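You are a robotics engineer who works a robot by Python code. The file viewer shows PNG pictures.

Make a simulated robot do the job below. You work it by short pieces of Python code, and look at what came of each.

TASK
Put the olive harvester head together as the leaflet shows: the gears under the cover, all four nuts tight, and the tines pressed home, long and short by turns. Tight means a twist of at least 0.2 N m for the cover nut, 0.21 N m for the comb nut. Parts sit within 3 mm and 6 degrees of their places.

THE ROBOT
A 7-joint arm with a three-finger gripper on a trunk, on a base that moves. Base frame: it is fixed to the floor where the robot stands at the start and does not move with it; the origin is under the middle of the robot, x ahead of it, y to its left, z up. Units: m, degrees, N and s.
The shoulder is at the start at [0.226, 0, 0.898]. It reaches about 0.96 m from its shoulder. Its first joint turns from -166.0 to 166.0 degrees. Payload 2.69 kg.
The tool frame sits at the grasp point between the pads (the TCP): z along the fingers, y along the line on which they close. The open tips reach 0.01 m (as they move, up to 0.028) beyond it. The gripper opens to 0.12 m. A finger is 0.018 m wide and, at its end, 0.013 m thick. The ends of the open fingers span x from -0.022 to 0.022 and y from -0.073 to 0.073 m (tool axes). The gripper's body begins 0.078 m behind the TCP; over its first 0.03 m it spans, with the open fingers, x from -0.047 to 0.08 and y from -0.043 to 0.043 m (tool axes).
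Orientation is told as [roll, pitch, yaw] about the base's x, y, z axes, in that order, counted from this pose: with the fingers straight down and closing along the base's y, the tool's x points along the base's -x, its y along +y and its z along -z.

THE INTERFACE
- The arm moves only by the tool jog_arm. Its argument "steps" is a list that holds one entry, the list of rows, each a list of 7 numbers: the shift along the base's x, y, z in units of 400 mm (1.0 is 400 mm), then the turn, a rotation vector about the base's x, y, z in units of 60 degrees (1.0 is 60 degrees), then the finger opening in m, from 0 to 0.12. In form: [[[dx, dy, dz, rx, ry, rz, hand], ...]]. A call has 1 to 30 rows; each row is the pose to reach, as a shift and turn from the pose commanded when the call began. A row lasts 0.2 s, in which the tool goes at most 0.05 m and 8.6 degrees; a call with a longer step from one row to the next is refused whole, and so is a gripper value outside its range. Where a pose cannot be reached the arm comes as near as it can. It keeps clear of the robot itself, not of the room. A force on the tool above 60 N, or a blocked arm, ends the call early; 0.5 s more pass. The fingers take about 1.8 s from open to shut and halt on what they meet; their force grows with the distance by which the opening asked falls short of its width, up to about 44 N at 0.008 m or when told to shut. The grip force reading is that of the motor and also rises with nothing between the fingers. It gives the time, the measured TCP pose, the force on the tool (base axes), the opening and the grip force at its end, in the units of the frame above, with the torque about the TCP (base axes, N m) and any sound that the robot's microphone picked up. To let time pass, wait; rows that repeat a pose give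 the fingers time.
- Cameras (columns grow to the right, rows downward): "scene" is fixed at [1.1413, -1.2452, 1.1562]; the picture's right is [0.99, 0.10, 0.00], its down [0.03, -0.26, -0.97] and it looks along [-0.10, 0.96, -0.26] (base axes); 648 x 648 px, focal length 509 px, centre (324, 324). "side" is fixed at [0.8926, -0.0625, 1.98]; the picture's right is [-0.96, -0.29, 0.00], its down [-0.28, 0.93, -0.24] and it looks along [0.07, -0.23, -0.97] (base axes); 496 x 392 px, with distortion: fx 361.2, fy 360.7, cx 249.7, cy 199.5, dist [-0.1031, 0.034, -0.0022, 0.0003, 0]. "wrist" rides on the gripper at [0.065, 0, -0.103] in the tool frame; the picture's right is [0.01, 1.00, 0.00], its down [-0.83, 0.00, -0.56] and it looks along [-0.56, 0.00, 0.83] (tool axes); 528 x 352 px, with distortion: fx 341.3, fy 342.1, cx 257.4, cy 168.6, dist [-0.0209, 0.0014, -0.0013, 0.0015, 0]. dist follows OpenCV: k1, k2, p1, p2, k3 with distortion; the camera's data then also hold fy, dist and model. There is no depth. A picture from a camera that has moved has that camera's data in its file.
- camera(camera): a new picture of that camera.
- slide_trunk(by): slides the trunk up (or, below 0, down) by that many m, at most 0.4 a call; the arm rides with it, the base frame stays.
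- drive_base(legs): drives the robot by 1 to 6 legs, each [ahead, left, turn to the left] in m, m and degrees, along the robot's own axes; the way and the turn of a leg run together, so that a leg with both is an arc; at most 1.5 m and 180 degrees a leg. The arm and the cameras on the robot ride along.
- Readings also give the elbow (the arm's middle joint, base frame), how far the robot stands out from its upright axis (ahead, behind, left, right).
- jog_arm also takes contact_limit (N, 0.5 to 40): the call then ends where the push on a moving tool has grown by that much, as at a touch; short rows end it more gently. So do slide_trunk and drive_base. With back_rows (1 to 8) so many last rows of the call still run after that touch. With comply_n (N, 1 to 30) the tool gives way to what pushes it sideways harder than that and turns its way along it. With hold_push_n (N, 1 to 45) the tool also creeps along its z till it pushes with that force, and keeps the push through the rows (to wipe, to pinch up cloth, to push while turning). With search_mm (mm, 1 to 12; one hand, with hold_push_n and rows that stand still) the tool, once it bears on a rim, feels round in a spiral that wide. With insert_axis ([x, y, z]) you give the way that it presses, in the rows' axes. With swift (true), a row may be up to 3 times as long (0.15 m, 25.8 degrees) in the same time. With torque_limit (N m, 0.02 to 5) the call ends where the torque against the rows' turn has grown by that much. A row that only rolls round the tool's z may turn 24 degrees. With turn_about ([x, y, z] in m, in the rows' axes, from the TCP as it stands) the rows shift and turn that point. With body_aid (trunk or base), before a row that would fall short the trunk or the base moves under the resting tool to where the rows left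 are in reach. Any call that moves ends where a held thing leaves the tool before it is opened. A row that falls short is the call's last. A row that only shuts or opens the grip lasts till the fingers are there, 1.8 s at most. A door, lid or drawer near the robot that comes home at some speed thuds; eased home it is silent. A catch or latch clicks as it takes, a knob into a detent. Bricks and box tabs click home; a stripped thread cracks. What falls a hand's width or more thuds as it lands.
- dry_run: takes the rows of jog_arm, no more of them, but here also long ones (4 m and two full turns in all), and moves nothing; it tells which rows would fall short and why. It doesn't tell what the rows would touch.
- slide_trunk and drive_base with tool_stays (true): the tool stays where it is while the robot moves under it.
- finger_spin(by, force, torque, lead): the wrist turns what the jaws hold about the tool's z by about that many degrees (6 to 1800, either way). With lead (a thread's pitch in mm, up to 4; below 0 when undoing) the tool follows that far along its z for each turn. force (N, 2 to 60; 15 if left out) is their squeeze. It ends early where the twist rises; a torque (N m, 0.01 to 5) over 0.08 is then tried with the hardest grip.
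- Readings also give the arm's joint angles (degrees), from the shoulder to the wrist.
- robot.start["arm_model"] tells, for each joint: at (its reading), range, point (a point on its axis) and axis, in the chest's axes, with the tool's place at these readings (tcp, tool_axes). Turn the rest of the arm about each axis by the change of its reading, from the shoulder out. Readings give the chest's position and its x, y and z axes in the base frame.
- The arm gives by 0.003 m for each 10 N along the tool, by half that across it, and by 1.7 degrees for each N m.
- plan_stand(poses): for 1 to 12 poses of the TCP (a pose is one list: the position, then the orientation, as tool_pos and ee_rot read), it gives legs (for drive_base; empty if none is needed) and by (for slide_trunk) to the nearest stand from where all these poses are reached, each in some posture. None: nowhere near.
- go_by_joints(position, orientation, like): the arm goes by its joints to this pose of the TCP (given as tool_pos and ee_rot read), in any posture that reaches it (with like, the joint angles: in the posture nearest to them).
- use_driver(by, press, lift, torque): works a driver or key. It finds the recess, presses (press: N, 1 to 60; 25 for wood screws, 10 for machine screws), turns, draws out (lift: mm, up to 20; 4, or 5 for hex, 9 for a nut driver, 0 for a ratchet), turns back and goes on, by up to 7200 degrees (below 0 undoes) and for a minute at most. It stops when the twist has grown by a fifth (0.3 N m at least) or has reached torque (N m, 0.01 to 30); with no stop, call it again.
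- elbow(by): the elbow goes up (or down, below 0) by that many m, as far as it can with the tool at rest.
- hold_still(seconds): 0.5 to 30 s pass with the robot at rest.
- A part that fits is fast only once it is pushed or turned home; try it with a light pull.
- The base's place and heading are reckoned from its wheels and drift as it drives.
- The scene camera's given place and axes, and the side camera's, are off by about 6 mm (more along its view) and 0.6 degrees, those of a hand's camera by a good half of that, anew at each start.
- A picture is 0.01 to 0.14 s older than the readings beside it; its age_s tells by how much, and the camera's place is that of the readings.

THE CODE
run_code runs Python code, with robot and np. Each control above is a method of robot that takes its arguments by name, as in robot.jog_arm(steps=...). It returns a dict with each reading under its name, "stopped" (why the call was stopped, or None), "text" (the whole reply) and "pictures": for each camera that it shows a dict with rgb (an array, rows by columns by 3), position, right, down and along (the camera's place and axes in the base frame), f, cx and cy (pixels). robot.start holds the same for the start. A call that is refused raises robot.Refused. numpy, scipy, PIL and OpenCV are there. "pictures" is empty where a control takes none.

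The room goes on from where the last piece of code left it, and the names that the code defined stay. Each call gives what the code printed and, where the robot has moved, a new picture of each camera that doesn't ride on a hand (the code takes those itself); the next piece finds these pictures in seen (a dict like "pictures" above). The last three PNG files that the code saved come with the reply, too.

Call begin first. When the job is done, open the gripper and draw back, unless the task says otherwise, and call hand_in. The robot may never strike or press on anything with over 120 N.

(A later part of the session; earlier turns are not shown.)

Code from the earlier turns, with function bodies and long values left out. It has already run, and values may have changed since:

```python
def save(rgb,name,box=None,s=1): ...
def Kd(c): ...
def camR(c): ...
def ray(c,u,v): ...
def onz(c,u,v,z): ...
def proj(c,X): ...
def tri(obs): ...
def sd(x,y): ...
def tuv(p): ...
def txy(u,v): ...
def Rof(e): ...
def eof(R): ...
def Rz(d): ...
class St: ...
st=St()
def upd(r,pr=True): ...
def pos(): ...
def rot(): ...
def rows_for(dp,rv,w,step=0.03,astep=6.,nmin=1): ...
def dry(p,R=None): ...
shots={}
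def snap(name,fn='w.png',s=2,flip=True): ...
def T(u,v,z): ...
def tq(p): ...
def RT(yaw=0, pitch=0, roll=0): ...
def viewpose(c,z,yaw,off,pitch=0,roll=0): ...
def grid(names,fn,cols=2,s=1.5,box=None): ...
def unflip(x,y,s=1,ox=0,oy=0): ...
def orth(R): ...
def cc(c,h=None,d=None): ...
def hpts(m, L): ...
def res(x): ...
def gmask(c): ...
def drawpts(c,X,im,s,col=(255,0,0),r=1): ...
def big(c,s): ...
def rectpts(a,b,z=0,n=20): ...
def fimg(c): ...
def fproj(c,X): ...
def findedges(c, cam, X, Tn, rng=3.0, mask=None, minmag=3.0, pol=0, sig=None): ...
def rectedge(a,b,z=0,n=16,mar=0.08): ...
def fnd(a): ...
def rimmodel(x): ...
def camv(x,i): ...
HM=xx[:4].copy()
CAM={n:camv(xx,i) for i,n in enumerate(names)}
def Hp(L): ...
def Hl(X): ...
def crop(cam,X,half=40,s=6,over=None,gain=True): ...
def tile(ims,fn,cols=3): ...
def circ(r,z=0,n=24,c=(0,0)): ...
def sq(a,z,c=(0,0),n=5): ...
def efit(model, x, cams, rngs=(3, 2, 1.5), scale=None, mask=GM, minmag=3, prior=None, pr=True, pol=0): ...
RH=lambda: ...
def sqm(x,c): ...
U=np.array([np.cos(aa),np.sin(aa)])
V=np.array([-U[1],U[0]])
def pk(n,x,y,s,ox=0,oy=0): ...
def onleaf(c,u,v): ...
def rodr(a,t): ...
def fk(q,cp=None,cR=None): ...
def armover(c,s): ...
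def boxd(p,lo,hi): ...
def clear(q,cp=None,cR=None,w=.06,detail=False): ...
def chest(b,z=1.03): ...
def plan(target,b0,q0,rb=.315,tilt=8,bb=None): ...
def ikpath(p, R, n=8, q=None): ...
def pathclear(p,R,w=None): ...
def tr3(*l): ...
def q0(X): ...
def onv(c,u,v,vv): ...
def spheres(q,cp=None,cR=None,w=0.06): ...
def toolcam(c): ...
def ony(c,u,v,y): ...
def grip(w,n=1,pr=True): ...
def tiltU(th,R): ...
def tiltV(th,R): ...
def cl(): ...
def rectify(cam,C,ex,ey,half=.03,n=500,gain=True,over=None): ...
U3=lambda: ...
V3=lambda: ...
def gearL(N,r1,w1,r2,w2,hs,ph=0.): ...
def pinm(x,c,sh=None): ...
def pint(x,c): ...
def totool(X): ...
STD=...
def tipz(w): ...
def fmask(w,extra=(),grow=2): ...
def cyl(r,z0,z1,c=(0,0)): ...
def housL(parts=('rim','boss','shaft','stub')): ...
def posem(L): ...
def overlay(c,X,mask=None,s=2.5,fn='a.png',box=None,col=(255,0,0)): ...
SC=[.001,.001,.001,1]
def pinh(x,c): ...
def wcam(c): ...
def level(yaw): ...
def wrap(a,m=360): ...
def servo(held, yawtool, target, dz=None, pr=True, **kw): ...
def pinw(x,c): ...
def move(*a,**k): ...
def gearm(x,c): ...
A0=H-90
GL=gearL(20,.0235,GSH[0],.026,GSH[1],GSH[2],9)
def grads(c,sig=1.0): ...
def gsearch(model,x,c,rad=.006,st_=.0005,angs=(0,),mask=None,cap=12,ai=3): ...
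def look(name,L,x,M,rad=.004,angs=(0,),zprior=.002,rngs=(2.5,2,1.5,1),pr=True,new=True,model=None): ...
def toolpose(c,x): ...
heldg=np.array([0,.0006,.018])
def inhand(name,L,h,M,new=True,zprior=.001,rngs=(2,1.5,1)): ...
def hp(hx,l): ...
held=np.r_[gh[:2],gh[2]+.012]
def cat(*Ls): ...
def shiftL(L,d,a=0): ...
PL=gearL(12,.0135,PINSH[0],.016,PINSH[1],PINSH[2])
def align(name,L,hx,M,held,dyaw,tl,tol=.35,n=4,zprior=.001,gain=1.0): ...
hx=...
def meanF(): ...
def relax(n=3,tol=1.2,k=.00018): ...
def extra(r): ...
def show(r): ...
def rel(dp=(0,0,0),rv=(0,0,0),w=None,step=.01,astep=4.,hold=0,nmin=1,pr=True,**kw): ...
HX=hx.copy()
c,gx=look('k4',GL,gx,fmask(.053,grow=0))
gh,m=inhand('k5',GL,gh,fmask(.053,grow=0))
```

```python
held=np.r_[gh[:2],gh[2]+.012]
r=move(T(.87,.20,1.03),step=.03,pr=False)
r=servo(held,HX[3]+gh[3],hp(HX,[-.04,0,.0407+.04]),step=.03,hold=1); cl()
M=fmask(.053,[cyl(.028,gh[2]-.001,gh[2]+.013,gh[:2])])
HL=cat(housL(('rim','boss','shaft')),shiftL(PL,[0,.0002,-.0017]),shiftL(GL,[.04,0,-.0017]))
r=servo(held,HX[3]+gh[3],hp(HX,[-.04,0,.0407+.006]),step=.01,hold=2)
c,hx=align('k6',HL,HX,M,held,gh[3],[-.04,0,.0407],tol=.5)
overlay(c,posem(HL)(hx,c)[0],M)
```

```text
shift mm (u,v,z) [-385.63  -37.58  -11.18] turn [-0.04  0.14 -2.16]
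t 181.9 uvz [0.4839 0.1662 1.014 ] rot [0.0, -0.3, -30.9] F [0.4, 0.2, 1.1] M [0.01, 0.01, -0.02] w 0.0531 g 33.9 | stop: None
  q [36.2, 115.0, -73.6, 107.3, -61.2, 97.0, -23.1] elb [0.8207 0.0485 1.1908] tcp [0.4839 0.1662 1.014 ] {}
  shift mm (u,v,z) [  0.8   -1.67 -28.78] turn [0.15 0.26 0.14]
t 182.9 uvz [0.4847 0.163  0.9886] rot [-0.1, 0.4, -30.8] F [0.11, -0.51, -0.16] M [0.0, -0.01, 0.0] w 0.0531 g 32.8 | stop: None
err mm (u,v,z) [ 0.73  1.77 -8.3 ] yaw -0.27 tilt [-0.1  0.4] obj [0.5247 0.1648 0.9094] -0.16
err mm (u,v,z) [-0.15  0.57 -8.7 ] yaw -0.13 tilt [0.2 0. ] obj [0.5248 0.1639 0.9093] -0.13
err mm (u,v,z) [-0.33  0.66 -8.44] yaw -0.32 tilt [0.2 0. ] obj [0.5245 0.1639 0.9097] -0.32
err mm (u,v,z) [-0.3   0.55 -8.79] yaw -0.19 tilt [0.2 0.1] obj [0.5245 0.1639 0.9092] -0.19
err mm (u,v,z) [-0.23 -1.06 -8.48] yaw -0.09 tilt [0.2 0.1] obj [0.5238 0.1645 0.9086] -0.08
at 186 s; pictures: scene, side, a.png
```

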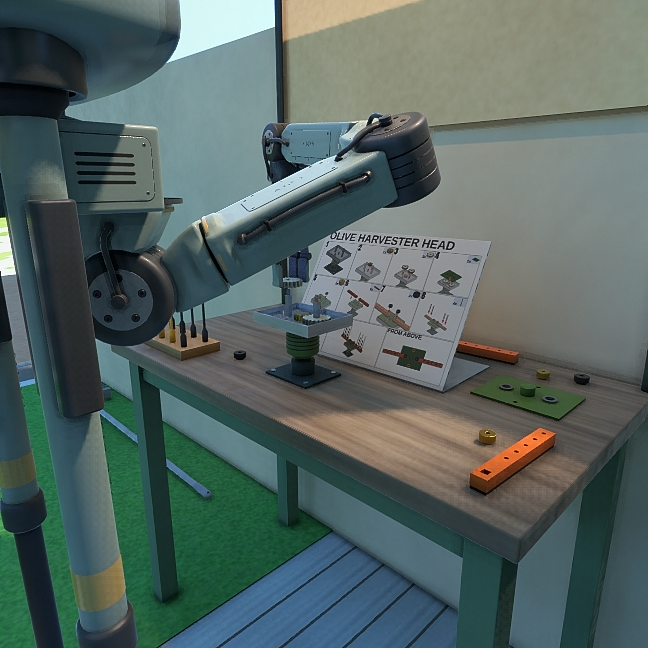

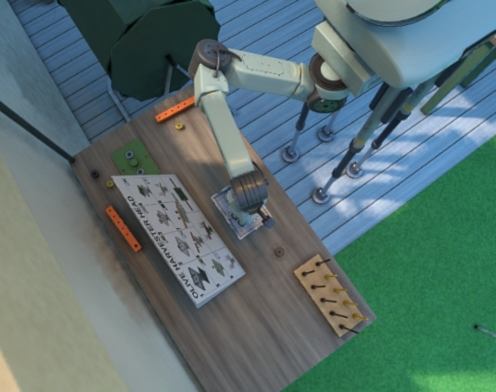

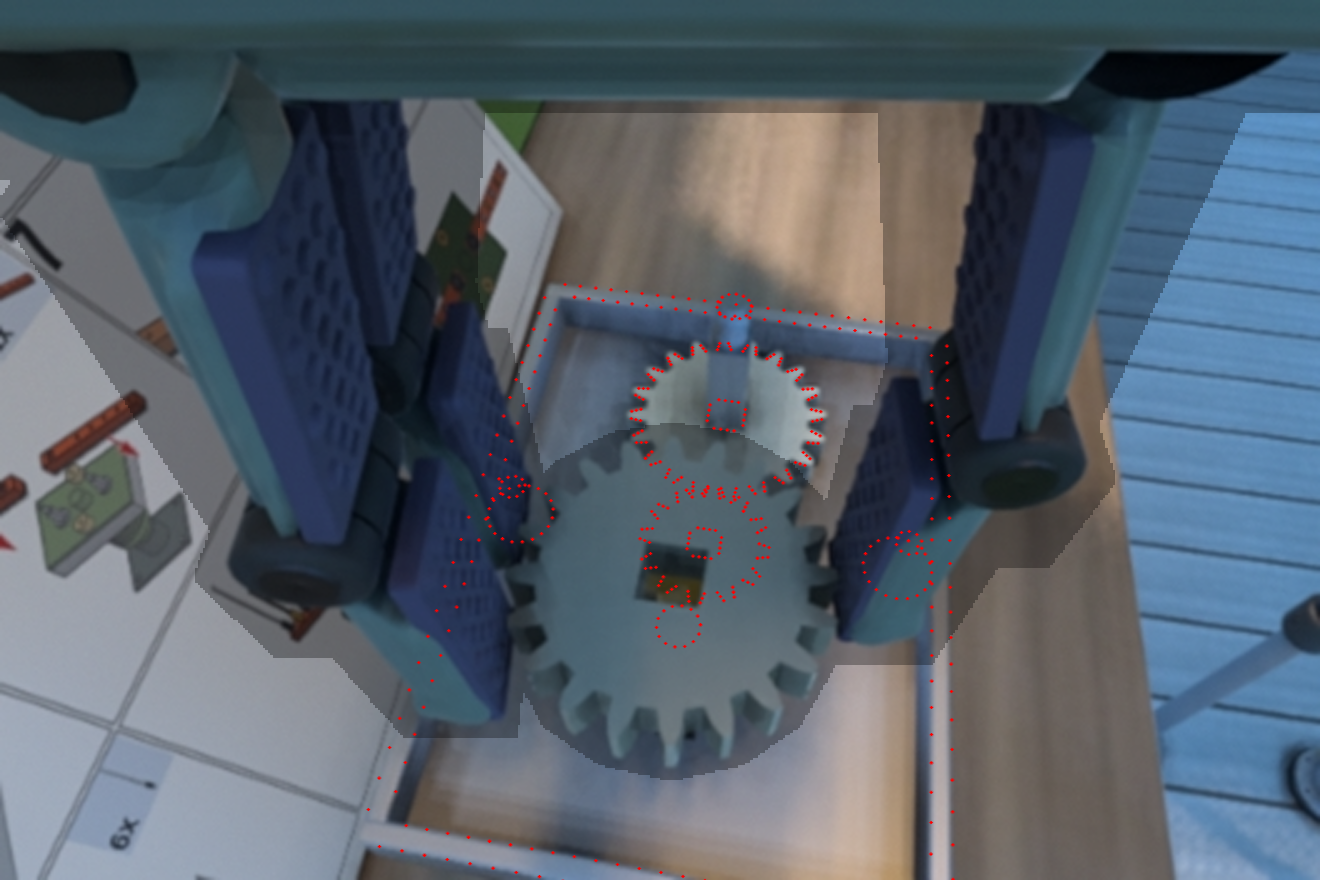

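```python
def slide_down(zgoal,held,lim=4.5,tries=5,step=.003):
    # go down till the held point is at zgoal or a real upward stop
    for i in range(tries):
        d=zgoal-(pos()[2]-held[2])-.003
        r=rel([0,0,d],step=step,contact_limit=lim); left=pos()[2]-held[2]-zgoal; print('  left mm',round(left*1000,1))
        if left<.0015 or not r['stopped']: return left
        F=relax()
        if i and abs(left-prev)<.0008: return left
        prev=left
    return left
r=rel(np.r_[-V*.0006,-.006],step=.003,hold=1)
c,hx=align('k6',HL,hx,M,held,gh[3],[-.04,0,.0407],tol=.8,n=2,gain=.7)
r=rel([0,0,-.011],step=.003,contact_limit=4)
if not r['stopped']:
    c,hx=align('k7',HL,hx,M,held,gh[3],[-.04,0,.0297],tol=.45,n=3,gain=.8)
    slide_down(HM[2]-.0135,held)
snap('k8','a.png',2.5)
```

```text
t 186.7 uvz [0.4844 0.1656 0.9841] rot [0.2, 0.1, -30.9] F [0.6, 0.1, -0.8] M [-0.03, 0.02, 0.0] w 0.0531 g 33.2 | stop: None
err mm (u,v,z) [ 1.16 -0.73 -3.47] yaw -0.38 tilt [0.2 0.1] obj [0.525  0.165  0.9097] -0.37
err mm (u,v,z) [ 0.23  0.53 -3.16] yaw -0.06 tilt [0.2 0.1] obj [0.5247 0.1642 0.9094] -0.06
t 188.6 uvz [0.4842 0.1645 0.9725] rot [0.2, 0.0, -30.9] F [0.4, -0.2, -0.7] M [0.01, -0.01, 0.01] w 0.0531 g 33.4 | stop: None
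err mm (u,v,z) [ 0.06  0.2  -3.79] yaw -0.0 tilt [0.2 0. ] obj [0.5237 0.1651 0.9088] 0.0
t 189.8 uvz [0.4846 0.164  0.9688] rot [0.3, 0.1, -30.9] F [0.2, 2.0, 0.6] M [0.1, -0.03, -0.01] w 0.0531 g 33.1 | stop: stopped in row 4: the force on the tool changed by as much as was aske
  left mm 43.5
  F [0.92 0.89 2.3 ]
t 196.9 uvz [0.4863 0.1643 0.9268] rot [0.2, 0.2, -30.9] F [-1.0, 1.3, 0.9] M [-0.02, 0.02, -0.02] w 0.0531 g 33.5 | stop: stopped in row 16: the force on the tool changed by as much as was ask
  left mm 1.5
  F [-0.91  0.18 -0.1 ]
t 199.9 uvz [0.4862 0.1644 0.9269] rot [0.2, 0.2, -30.9] F [-0.2, 0.4, 0.6] M [-0.02, 0.03, -0.04] w 0.0531 g 33.5 | stop: stopped in row 2: the force on the tool changed by as much as was aske
  left mm 1.6
  F [0.21 0.45 0.  ]
at 201 s; pictures: scene, side, a.png
```

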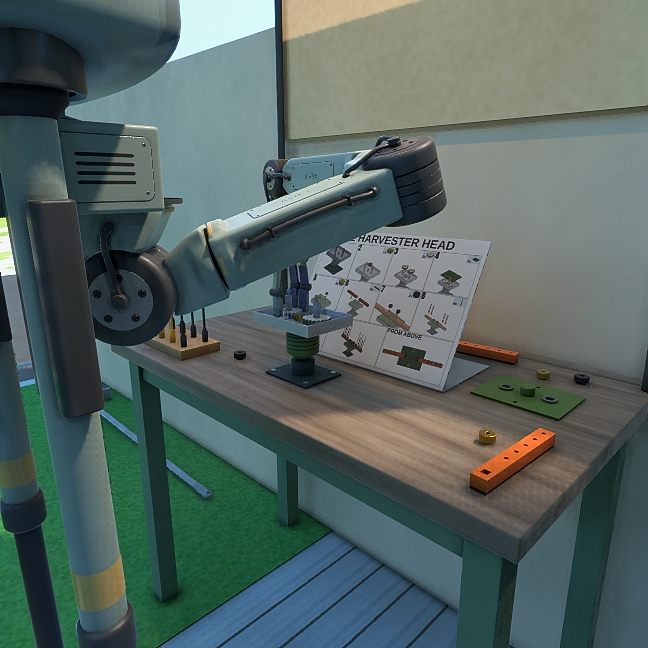

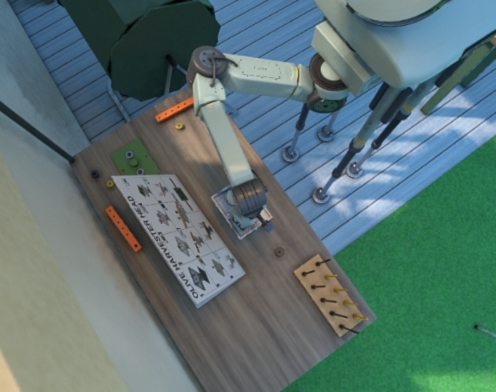

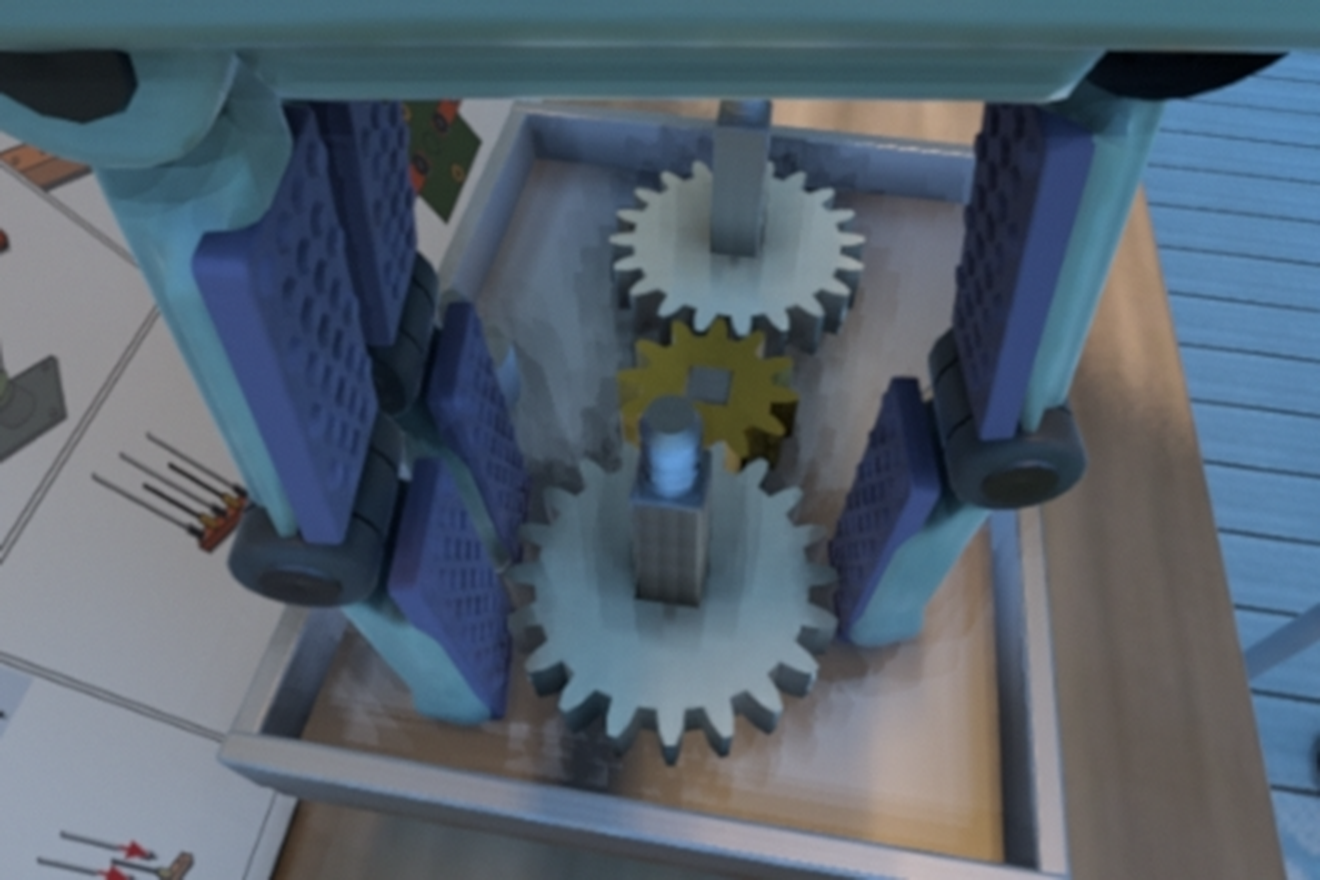

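```python
r=rel([0,0,-.004],step=.001,contact_limit=10)
r=rel(w=.059,hold=1)
r=rel([0,0,.085],step=.012)
r=move(T(.525,.13,1.005),RT(0),w=.11,hold=2)
M0=fmask(.11)
c,hx=look('k9',housL(('rim','boss','shaft')),HX,M0); print(tq(hx))
for nm,L,u in (('L',GL,-.04),('P',PL,0),('R',GL,.04)):
    x=efit(posem(L),np.r_[hp(hx,[u,0,-.0017]),hx[3]],[c],(2,1.5,1),SC,M0,pr=False); print(nm,(Rz(hx[3]).T@(x[:3]-hx[:3])*1000).round(1),round(x[3]-hx[3],1))
save(c['rgb'][::-1,::-1],'a.png',None,2.5)
```

```text
t 201.6 uvz [0.4862 0.1644 0.9268] rot [0.1, 0.1, -30.9] F [0.9, -2.3, 7.1] M [-0.11, 0.08, 0.04] w 0.0531 g 33.1 | stop: None
t 202.8 uvz [0.4861 0.1643 0.9268] rot [0.2, 0.1, -30.9] F [0.18, 0.15, 0.09] M [-0.01, 0.02, 0.01] w 0.0594 g 0.1 | stop: None
t 204.8 uvz [0.485  0.1643 1.0068] rot [0.2, 0.1, -30.9] F [0.2, 0.5, 0.1] M [-0.01, 0.01, -0.02] w 0.0594 g 0.1 | stop: None
t 208.1 uvz [0.5249 0.1297 1.0066] rot [0.1, -0.2, 49.5] F [-0.02, -0.2, -0.1] M [-0.01, 0.0, -0.01] w 0.1096 g 0.0 | stop: None
fit [  0.99    -0.2969   0.9086 -40.2746] n 254 med 0.19
[0.5247 0.1651 0.9086]
L [-39.4  -0.8   1. ] 0.1
P [-0.2 -0.8  0.7] 0.4
R [39.9 -1.3  1.1] 0.3
at 208 s; pictures: scene, side, a.png
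```

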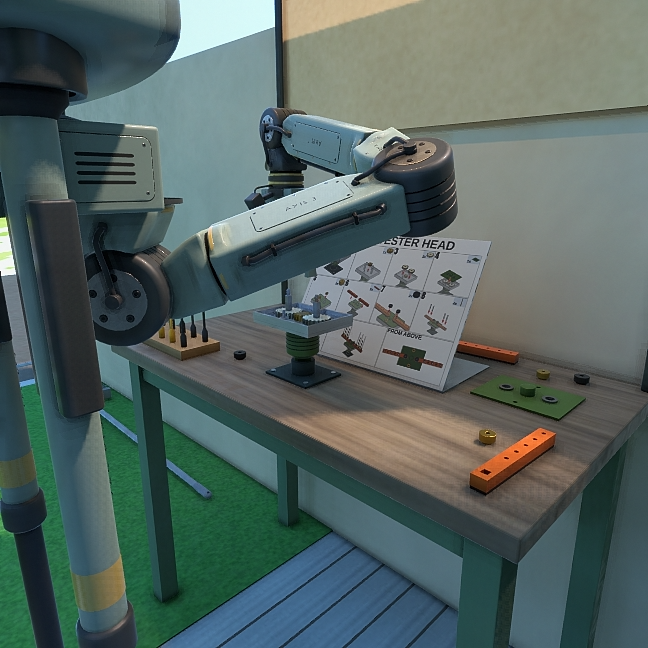

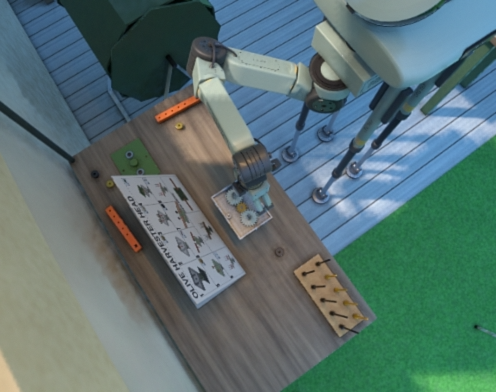

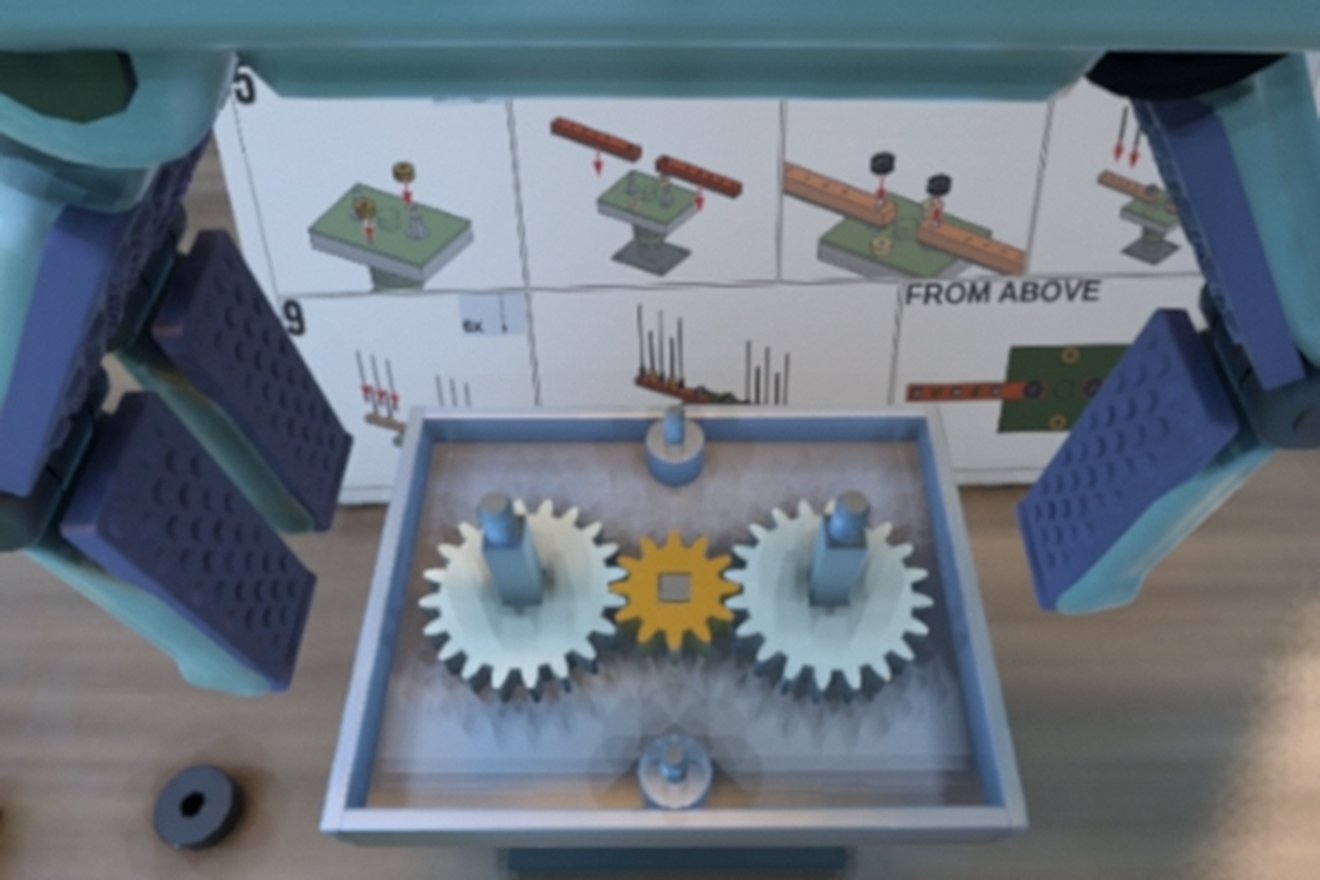

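```python
HX=hx.copy()
r=move(T(.80,.17,1.03),RT(0),step=.04,pr=False)
for n,p,R in (('c0',T(.90,.33,.90),RT(0)),('c1',T(.90,.35,.88),RT(-45)),('c2',T(.90,.37,.89),RT(-90))):
    t=dry(p,R)
    if 'every' not in t: print(t); break
    if n=='c0': move(T(.90,.28,1.0),R,pr=False)
    r=move(p,R,step=.025,hold=2); cl(); CAM[n]=wcam(snap(n,None))
save(shots['c0']['rgb'][::-1,::-1],'a.png',None,2.5)
tile([rectify(CAM[n],T(.895,.372,.786),U3(),V3(),.1,750,False) for n in ('c0','c2')],'b.png',2)
```

```text
t 213.3 uvz [0.9021 0.3281 0.9011] rot [0.0, -0.3, 49.6] F [0.21, 0.15, -0.37] M [0.02, 0.02, -0.01] w 0.1096 g 0.1 | stop: None
  q [61.0, 98.1, -84.2, 74.4, -83.8, 97.4, -165.9] elb [ 0.9536 -0.0269  1.0839] tcp [0.9021 0.3281 0.9011] {'leaf': (0.047, 'grip')}
t 215.5 uvz [0.8979 0.3498 0.8805] rot [-0.1, 0.0, 5.2] F [0.18, -0.34, -0.16] M [0.01, 0.02, -0.02] w 0.1096 g 0.0 | stop: None
  q [57.2, 97.6, -87.3, 69.2, -83.9, 95.3, -123.2] elb [ 0.9426 -0.0096  1.0783] tcp [0.8979 0.3498 0.8805] {}
t 217.6 uvz [0.9006 0.37   0.8908] rot [-0.4, 0.2, -40.3] F [0.18, 0.14, 0.36] M [-0.01, 0.03, 0.0] w 0.1096 g 0.1 | stop: None
  q [52.7, 99.1, -88.8, 61.2, -82.4, 95.8, -81.2] elb [0.9166 0.0136 1.0878] tcp [0.9006 0.37   0.8908] {'leaf': (0.039, 'grip')}
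at 218 s; pictures: scene, side, a.png, b.png
```

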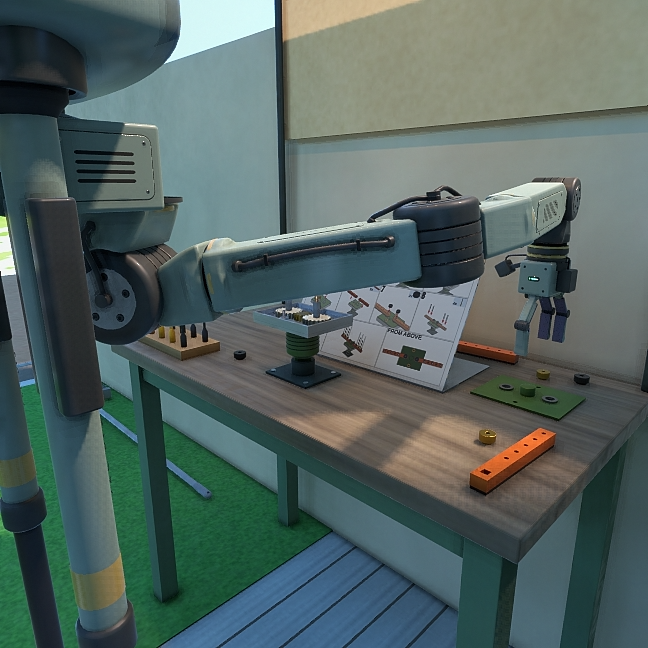

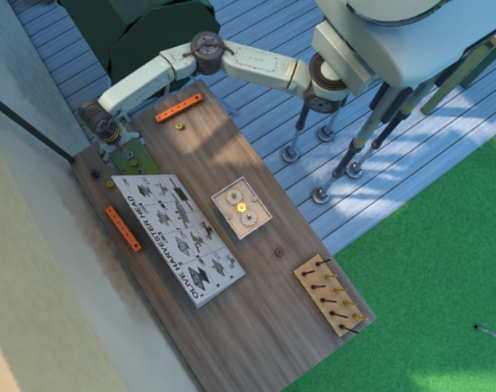

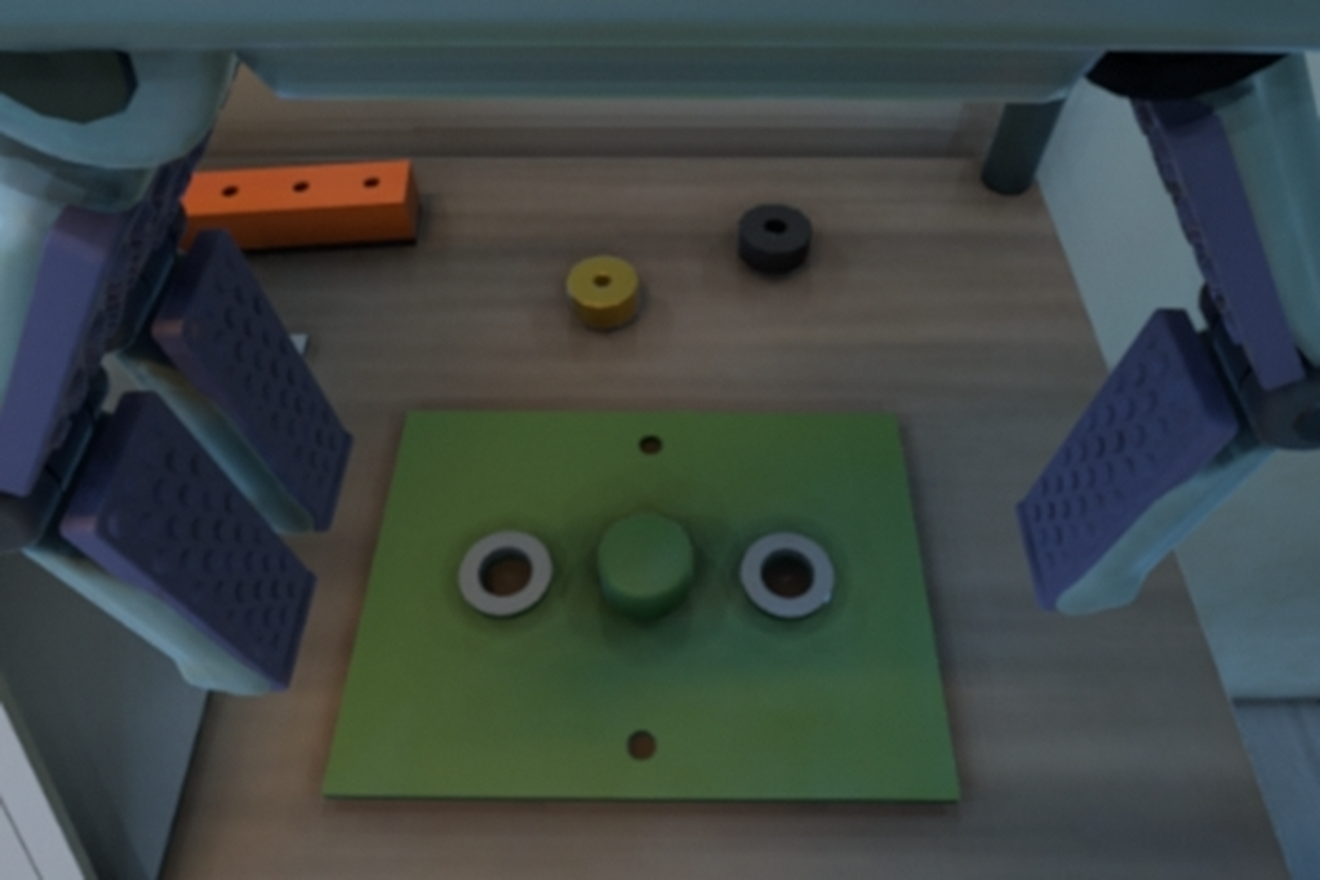

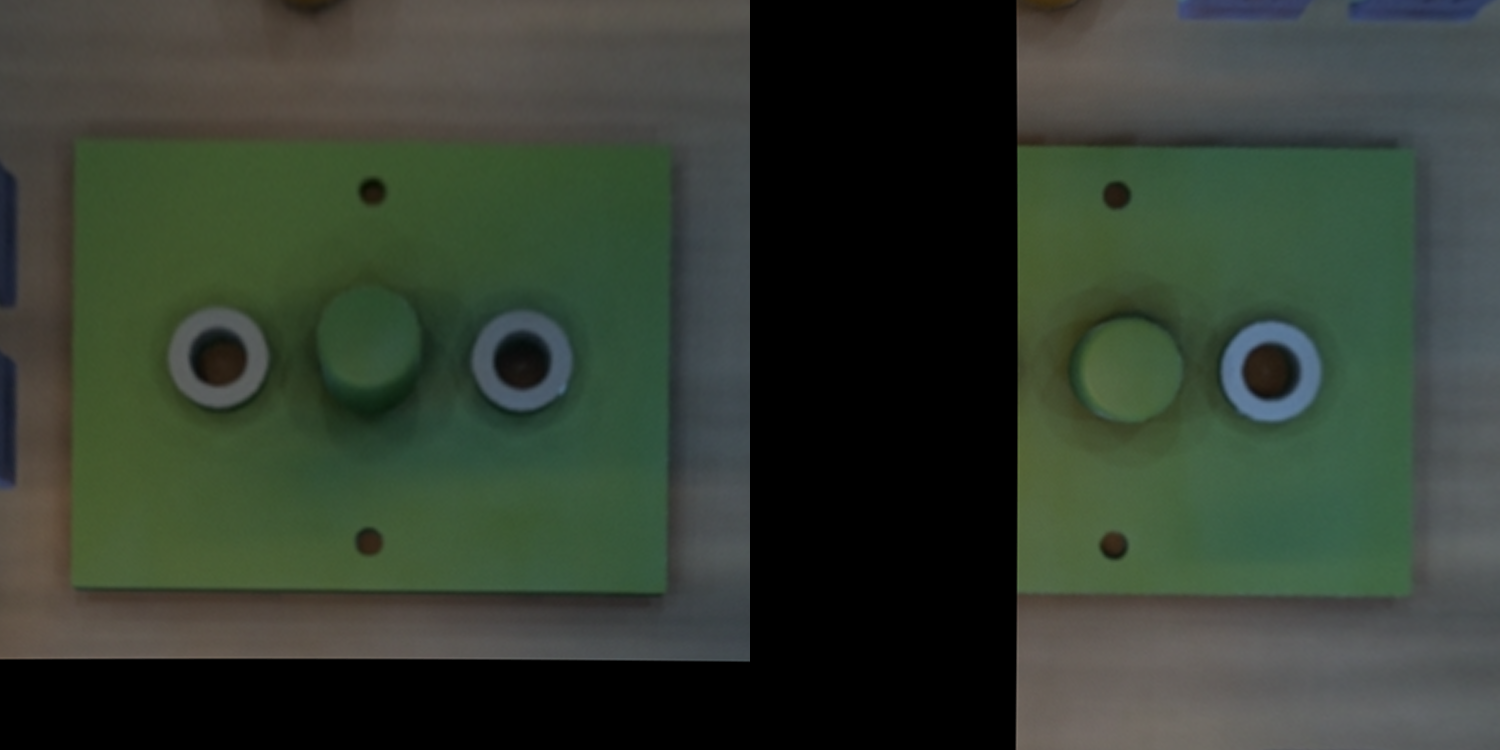

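```python
def coverL(a,b,rh,ri,ro,zb,rk,zk,knob=True):
    L=[rectedge(a,b,0,20,.05)]+[circ(rh,0,12,(0,s_*.047)) for s_ in (-1,1)]+[circ(r_,zb,20,(s_*.04,0)) for s_ in (-1,1) for r_ in (ri,ro)]
    if knob: L.append(circ(rk,zk,24))
    return cat(*L)
sh=[.0795,.0597,.0035,.0075,.013,.003,.013,.015]; M0=fmask(.11)
for n in ('c0','c1'):
    x=gsearch(posem(coverL(*sh)),np.r_[T(.894,.374,.786),A0-.5],CAM[n],.006,mask=M0)
    x=efit(lambda x,c:posem(coverL(*x[4:]))(x,c),np.r_[x,sh],[CAM[n]],(3,2,1.5,1),SC+[.0005]*8,M0,minmag=2); print(tq(x),x[3]-A0)
    if n=='c0': CSH=x[4:].copy(); cx=x[:4].copy()
overlay(CAM['c1'],posem(coverL(*x[4:]))(x,0)[0])
```

```text
fit [  1.4074  -0.3745   0.7851 -40.6905   0.0798   0.0599   0.0036   0.0076   0.0131   0.0039   0.0128   0.0151] n 208 med 0.13
[0.8939 0.3747 0.7851] -0.5609878651415201
fit [  1.4062  -0.3743   0.7847 -40.5996   0.0799   0.06     0.0037   0.0077   0.013    0.0042   0.0129   0.0152] n 181 med 0.1
[0.8928 0.3741 0.7847] -0.4700924010161529
at 218 s; pictures: a.png
```

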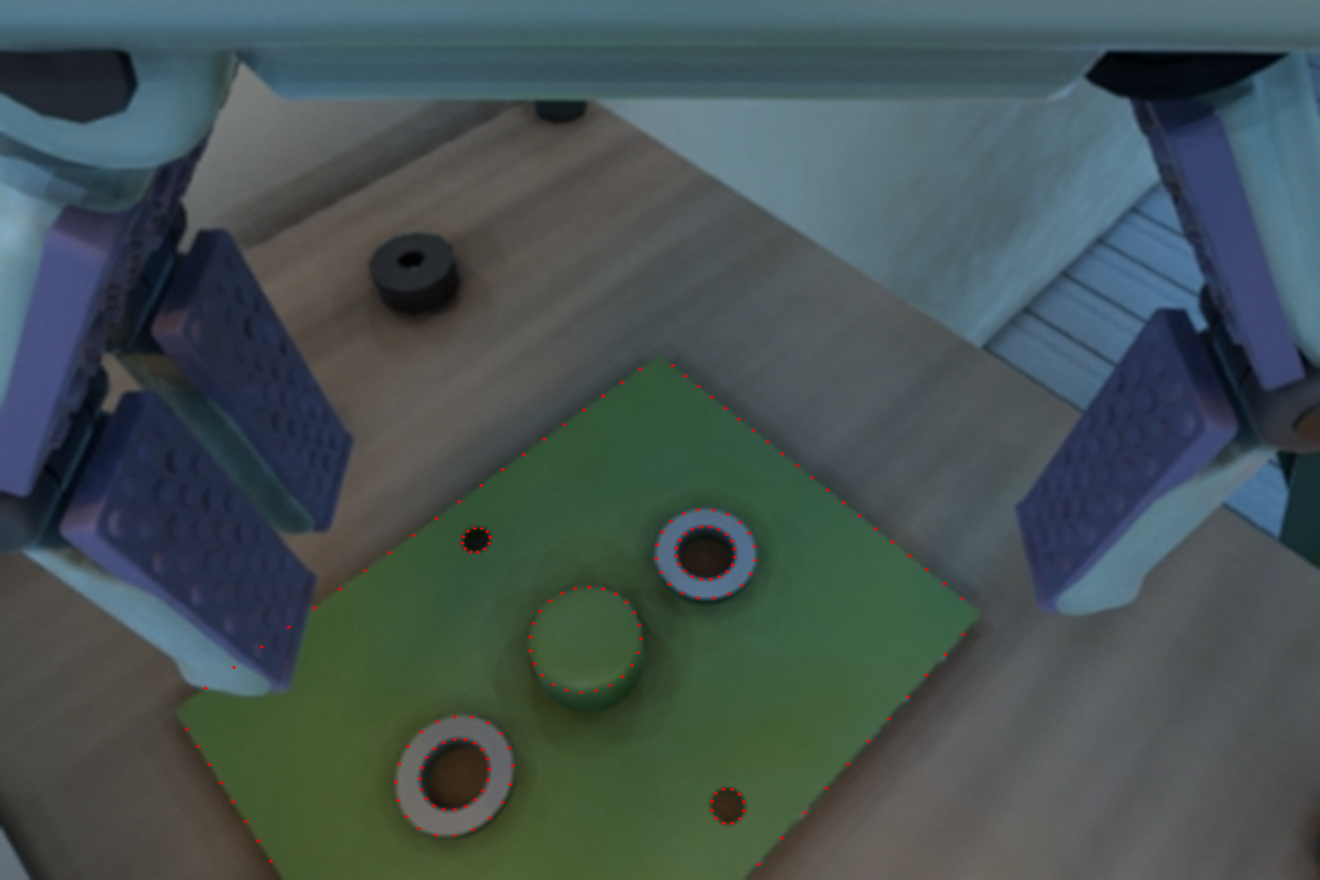

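```python
CSH=np.array([.0799,.06,.00365,.00765,.013,.004,.0129,.015]); CL=coverL(*CSH)
heldc=np.array([0,.0003,.0303])
r=servo(heldc,cx[3],cx[:3]+[0,0,.022],w=.042,step=.012,hold=2); cl()
c,cx=look('c3',CL,cx,fmask(.042)); print(toolpose(c,cx))
r=servo(heldc,cx[3],cx[:3],step=.003,contact_limit=4)
c,cx=align('c4',CL,cx,fmask(.042),heldc,0,[0,0,0],tol=.7,n=2); print(toolpose(c,cx))
r=rel(w=.031,pr=False); r=rel(w=.016,hold=2)
c,cx=look('c5',CL,cx,fmask(.026)); ch=toolpose(c,cx); print(ch)
r=rel([0,0,.03],step=.006)
ch,m=inhand('c6',CL,ch,fmask(.026))
overlay(toolcam(shots['c6']),m(ch,0)[0])
```

```text
shift mm (u,v,z) [ -6.7    4.49 -53.36] turn [ 0.17 -0.41 -0.39]
t 219.1 uvz [0.8923 0.3763 0.839 ] rot [0.3, -0.4, -40.9] F [0.34, 0.32, -0.57] M [0.01, 0.04, 0.02] w 0.0416 g 0.1 | stop: None
  q [52.8, 95.3, -91.2, 63.7, -85.1, 91.0, -78.8] elb [0.9246 0.0188 1.0603] tcp [0.8923 0.3763 0.839 ] {'leaf': (0.024, 'grip')}
fit [  1.4056  -0.3732   0.7858 -40.8047] n 111 med 0.16
[ 0.001  -0.002   0.0532 -0.0954]
  shift mm (u,v,z) [ -0.62  -2.03 -22.89] turn [0.03 0.5  0.09]
t 221.1 uvz [0.8929 0.3734 0.8157] rot [0.0, 0.0, -40.8] F [0.4, 0.7, -0.2] M [-0.03, -0.02, -0.02] w 0.0416 g 0.1 | stop: None
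err mm (u,v,z) [0.32 0.3  0.81] yaw 0.08 tilt [0. 0.] obj [0.8932 0.3741 0.7862] -0.59
[-0.0003  0.0006  0.0295 -0.0774]
t 223.2 uvz [0.8928 0.3735 0.8157] rot [0.0, 0.0, -40.8] F [0.22, -0.19, -0.06] M [-0.04, -0.03, 0.03] w 0.0252 g 38.2 | stop: None
fit [  1.4062  -0.375    0.7865 -40.913 ] n 114 med 0.16
[-0.0004  0.0001  0.0292  0.113 ]
t 224.6 uvz [0.8923 0.3733 0.8451] rot [0.0, 0.0, -40.9] F [0.4, 0.0, -2.4] M [0.01, 0.0, -0.01] w 0.0252 g 38.5 | stop: None
fit [-0.0004  0.0001  0.0292  0.0924] n 112 med 0.2
at 225 s; pictures: scene, side, a.png
```

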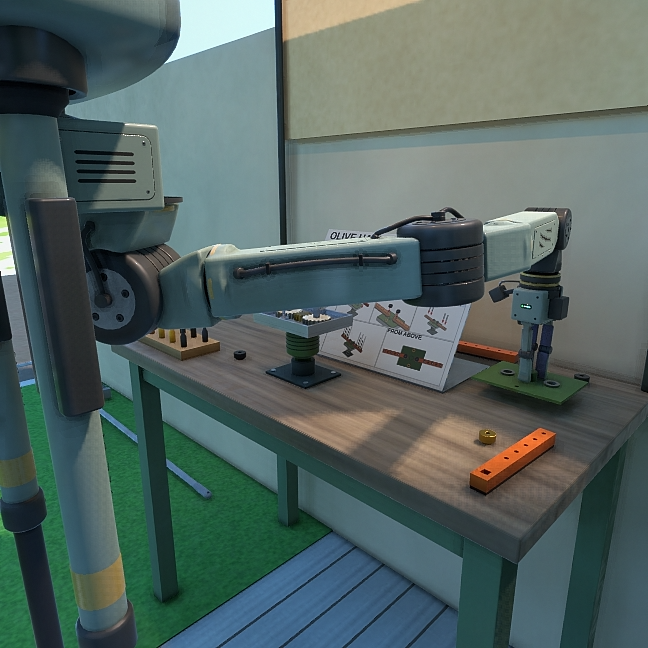

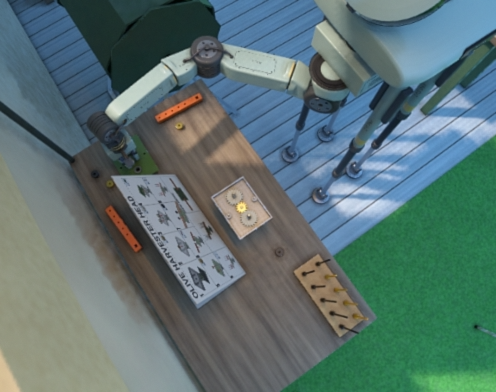

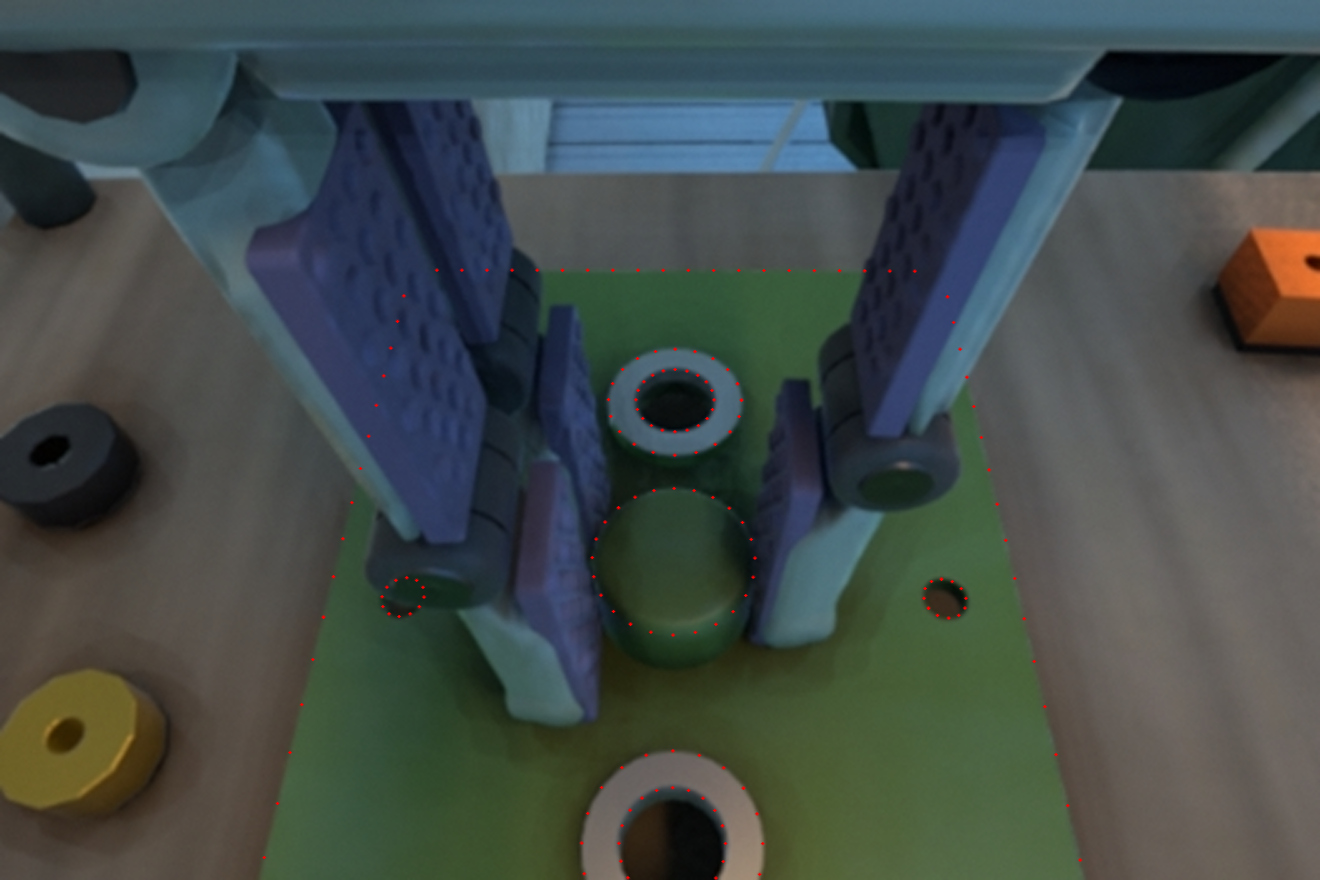

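```python
held=np.r_[ch[:2],ch[2]+.003]
r=move(T(.90,.37,.93),step=.02,pr=False)
r=move(T(.88,.18,1.02),step=.025,pr=False)
r=servo(held,HX[3]+ch[3],hp(HX,[0,0,.0407+.035]),step=.025,hold=1); cl()
r=servo(held,HX[3]+ch[3],hp(HX,[0,0,.0407+.004]),step=.008,hold=2,contact_limit=4)
ch2,m=inhand('c7',CL,ch,fmask(.026))
c=wcam(shots['c7']); overlay(c,posem(housL(('shaft',)))(HX,c)[0])
```

```text
shift mm (u,v,z) [-355.13  -17.07   -0.06] turn [-0.06 -0.08  0.72]
t 231.7 uvz [0.5253 0.1652 1.0178] rot [0.2, 0.5, -39.9] F [-0.8, -0.6, -1.9] M [-0.02, -0.02, -0.03] w 0.0252 g 38.0 | stop: None
  q [42.9, 113.3, -70.7, 110.3, -61.4, 98.0, -17.0] elb [0.8536 0.0315 1.182 ] tcp [0.5253 0.1652 1.0178] {}
  shift mm (u,v,z) [ -1.06  -0.19 -32.26] turn [-0.47 -0.25 -0.28]
t 233.6 uvz [0.5218 0.1652 0.9846] rot [0.0, 0.0, -39.8] F [0.01, 0.54, -1.42] M [0.01, 0.02, -0.01] w 0.0252 g 38.2 | stop: None
fit [-0.0004  0.0001  0.0293  0.036 ] n 106 med 0.19
at 234 s; pictures: scene, side, a.png
```

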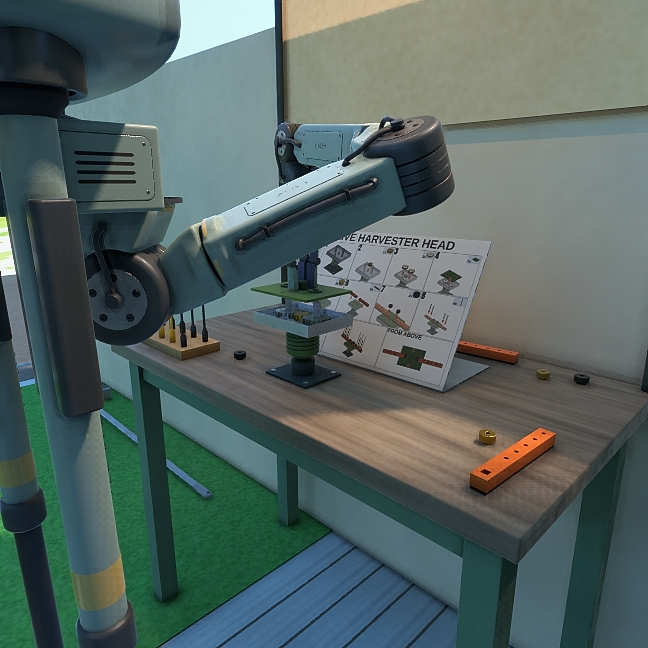

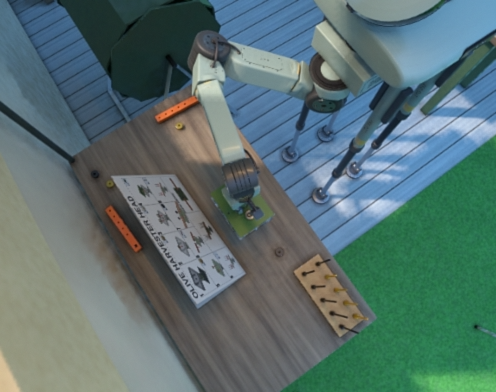

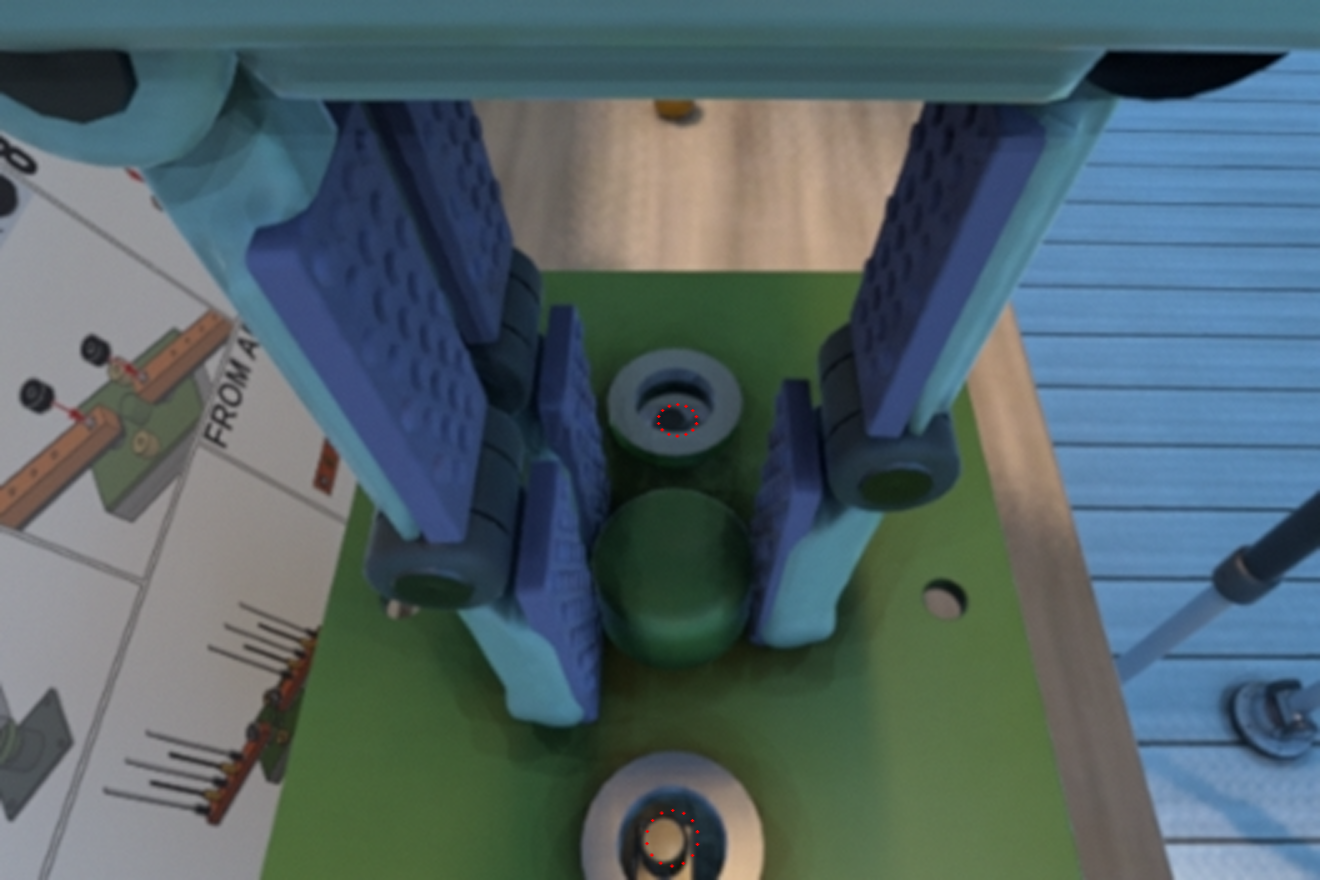

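```python
r=rel(np.r_[U*.002+V*.0007,-.0105],step=.003,contact_limit=4,hold=1)
c=wcam(snap('c8',None))
tile([crop(c,hp(HX,[s_*.04,0,.0407]),30,10,over=posem(housL(('shaft',)))(HX,c)[0]) for s_ in (-1,1)],'a.png',2)
```

```text
t 235.0 uvz [0.5253 0.1643 0.9756] rot [0.0, 0.0, -39.8] F [0.0, 1.0, -0.4] M [-0.02, 0.03, 0.02] w 0.0252 g 37.8 | stop: None
at 235 s; pictures: scene, side, a.png
```

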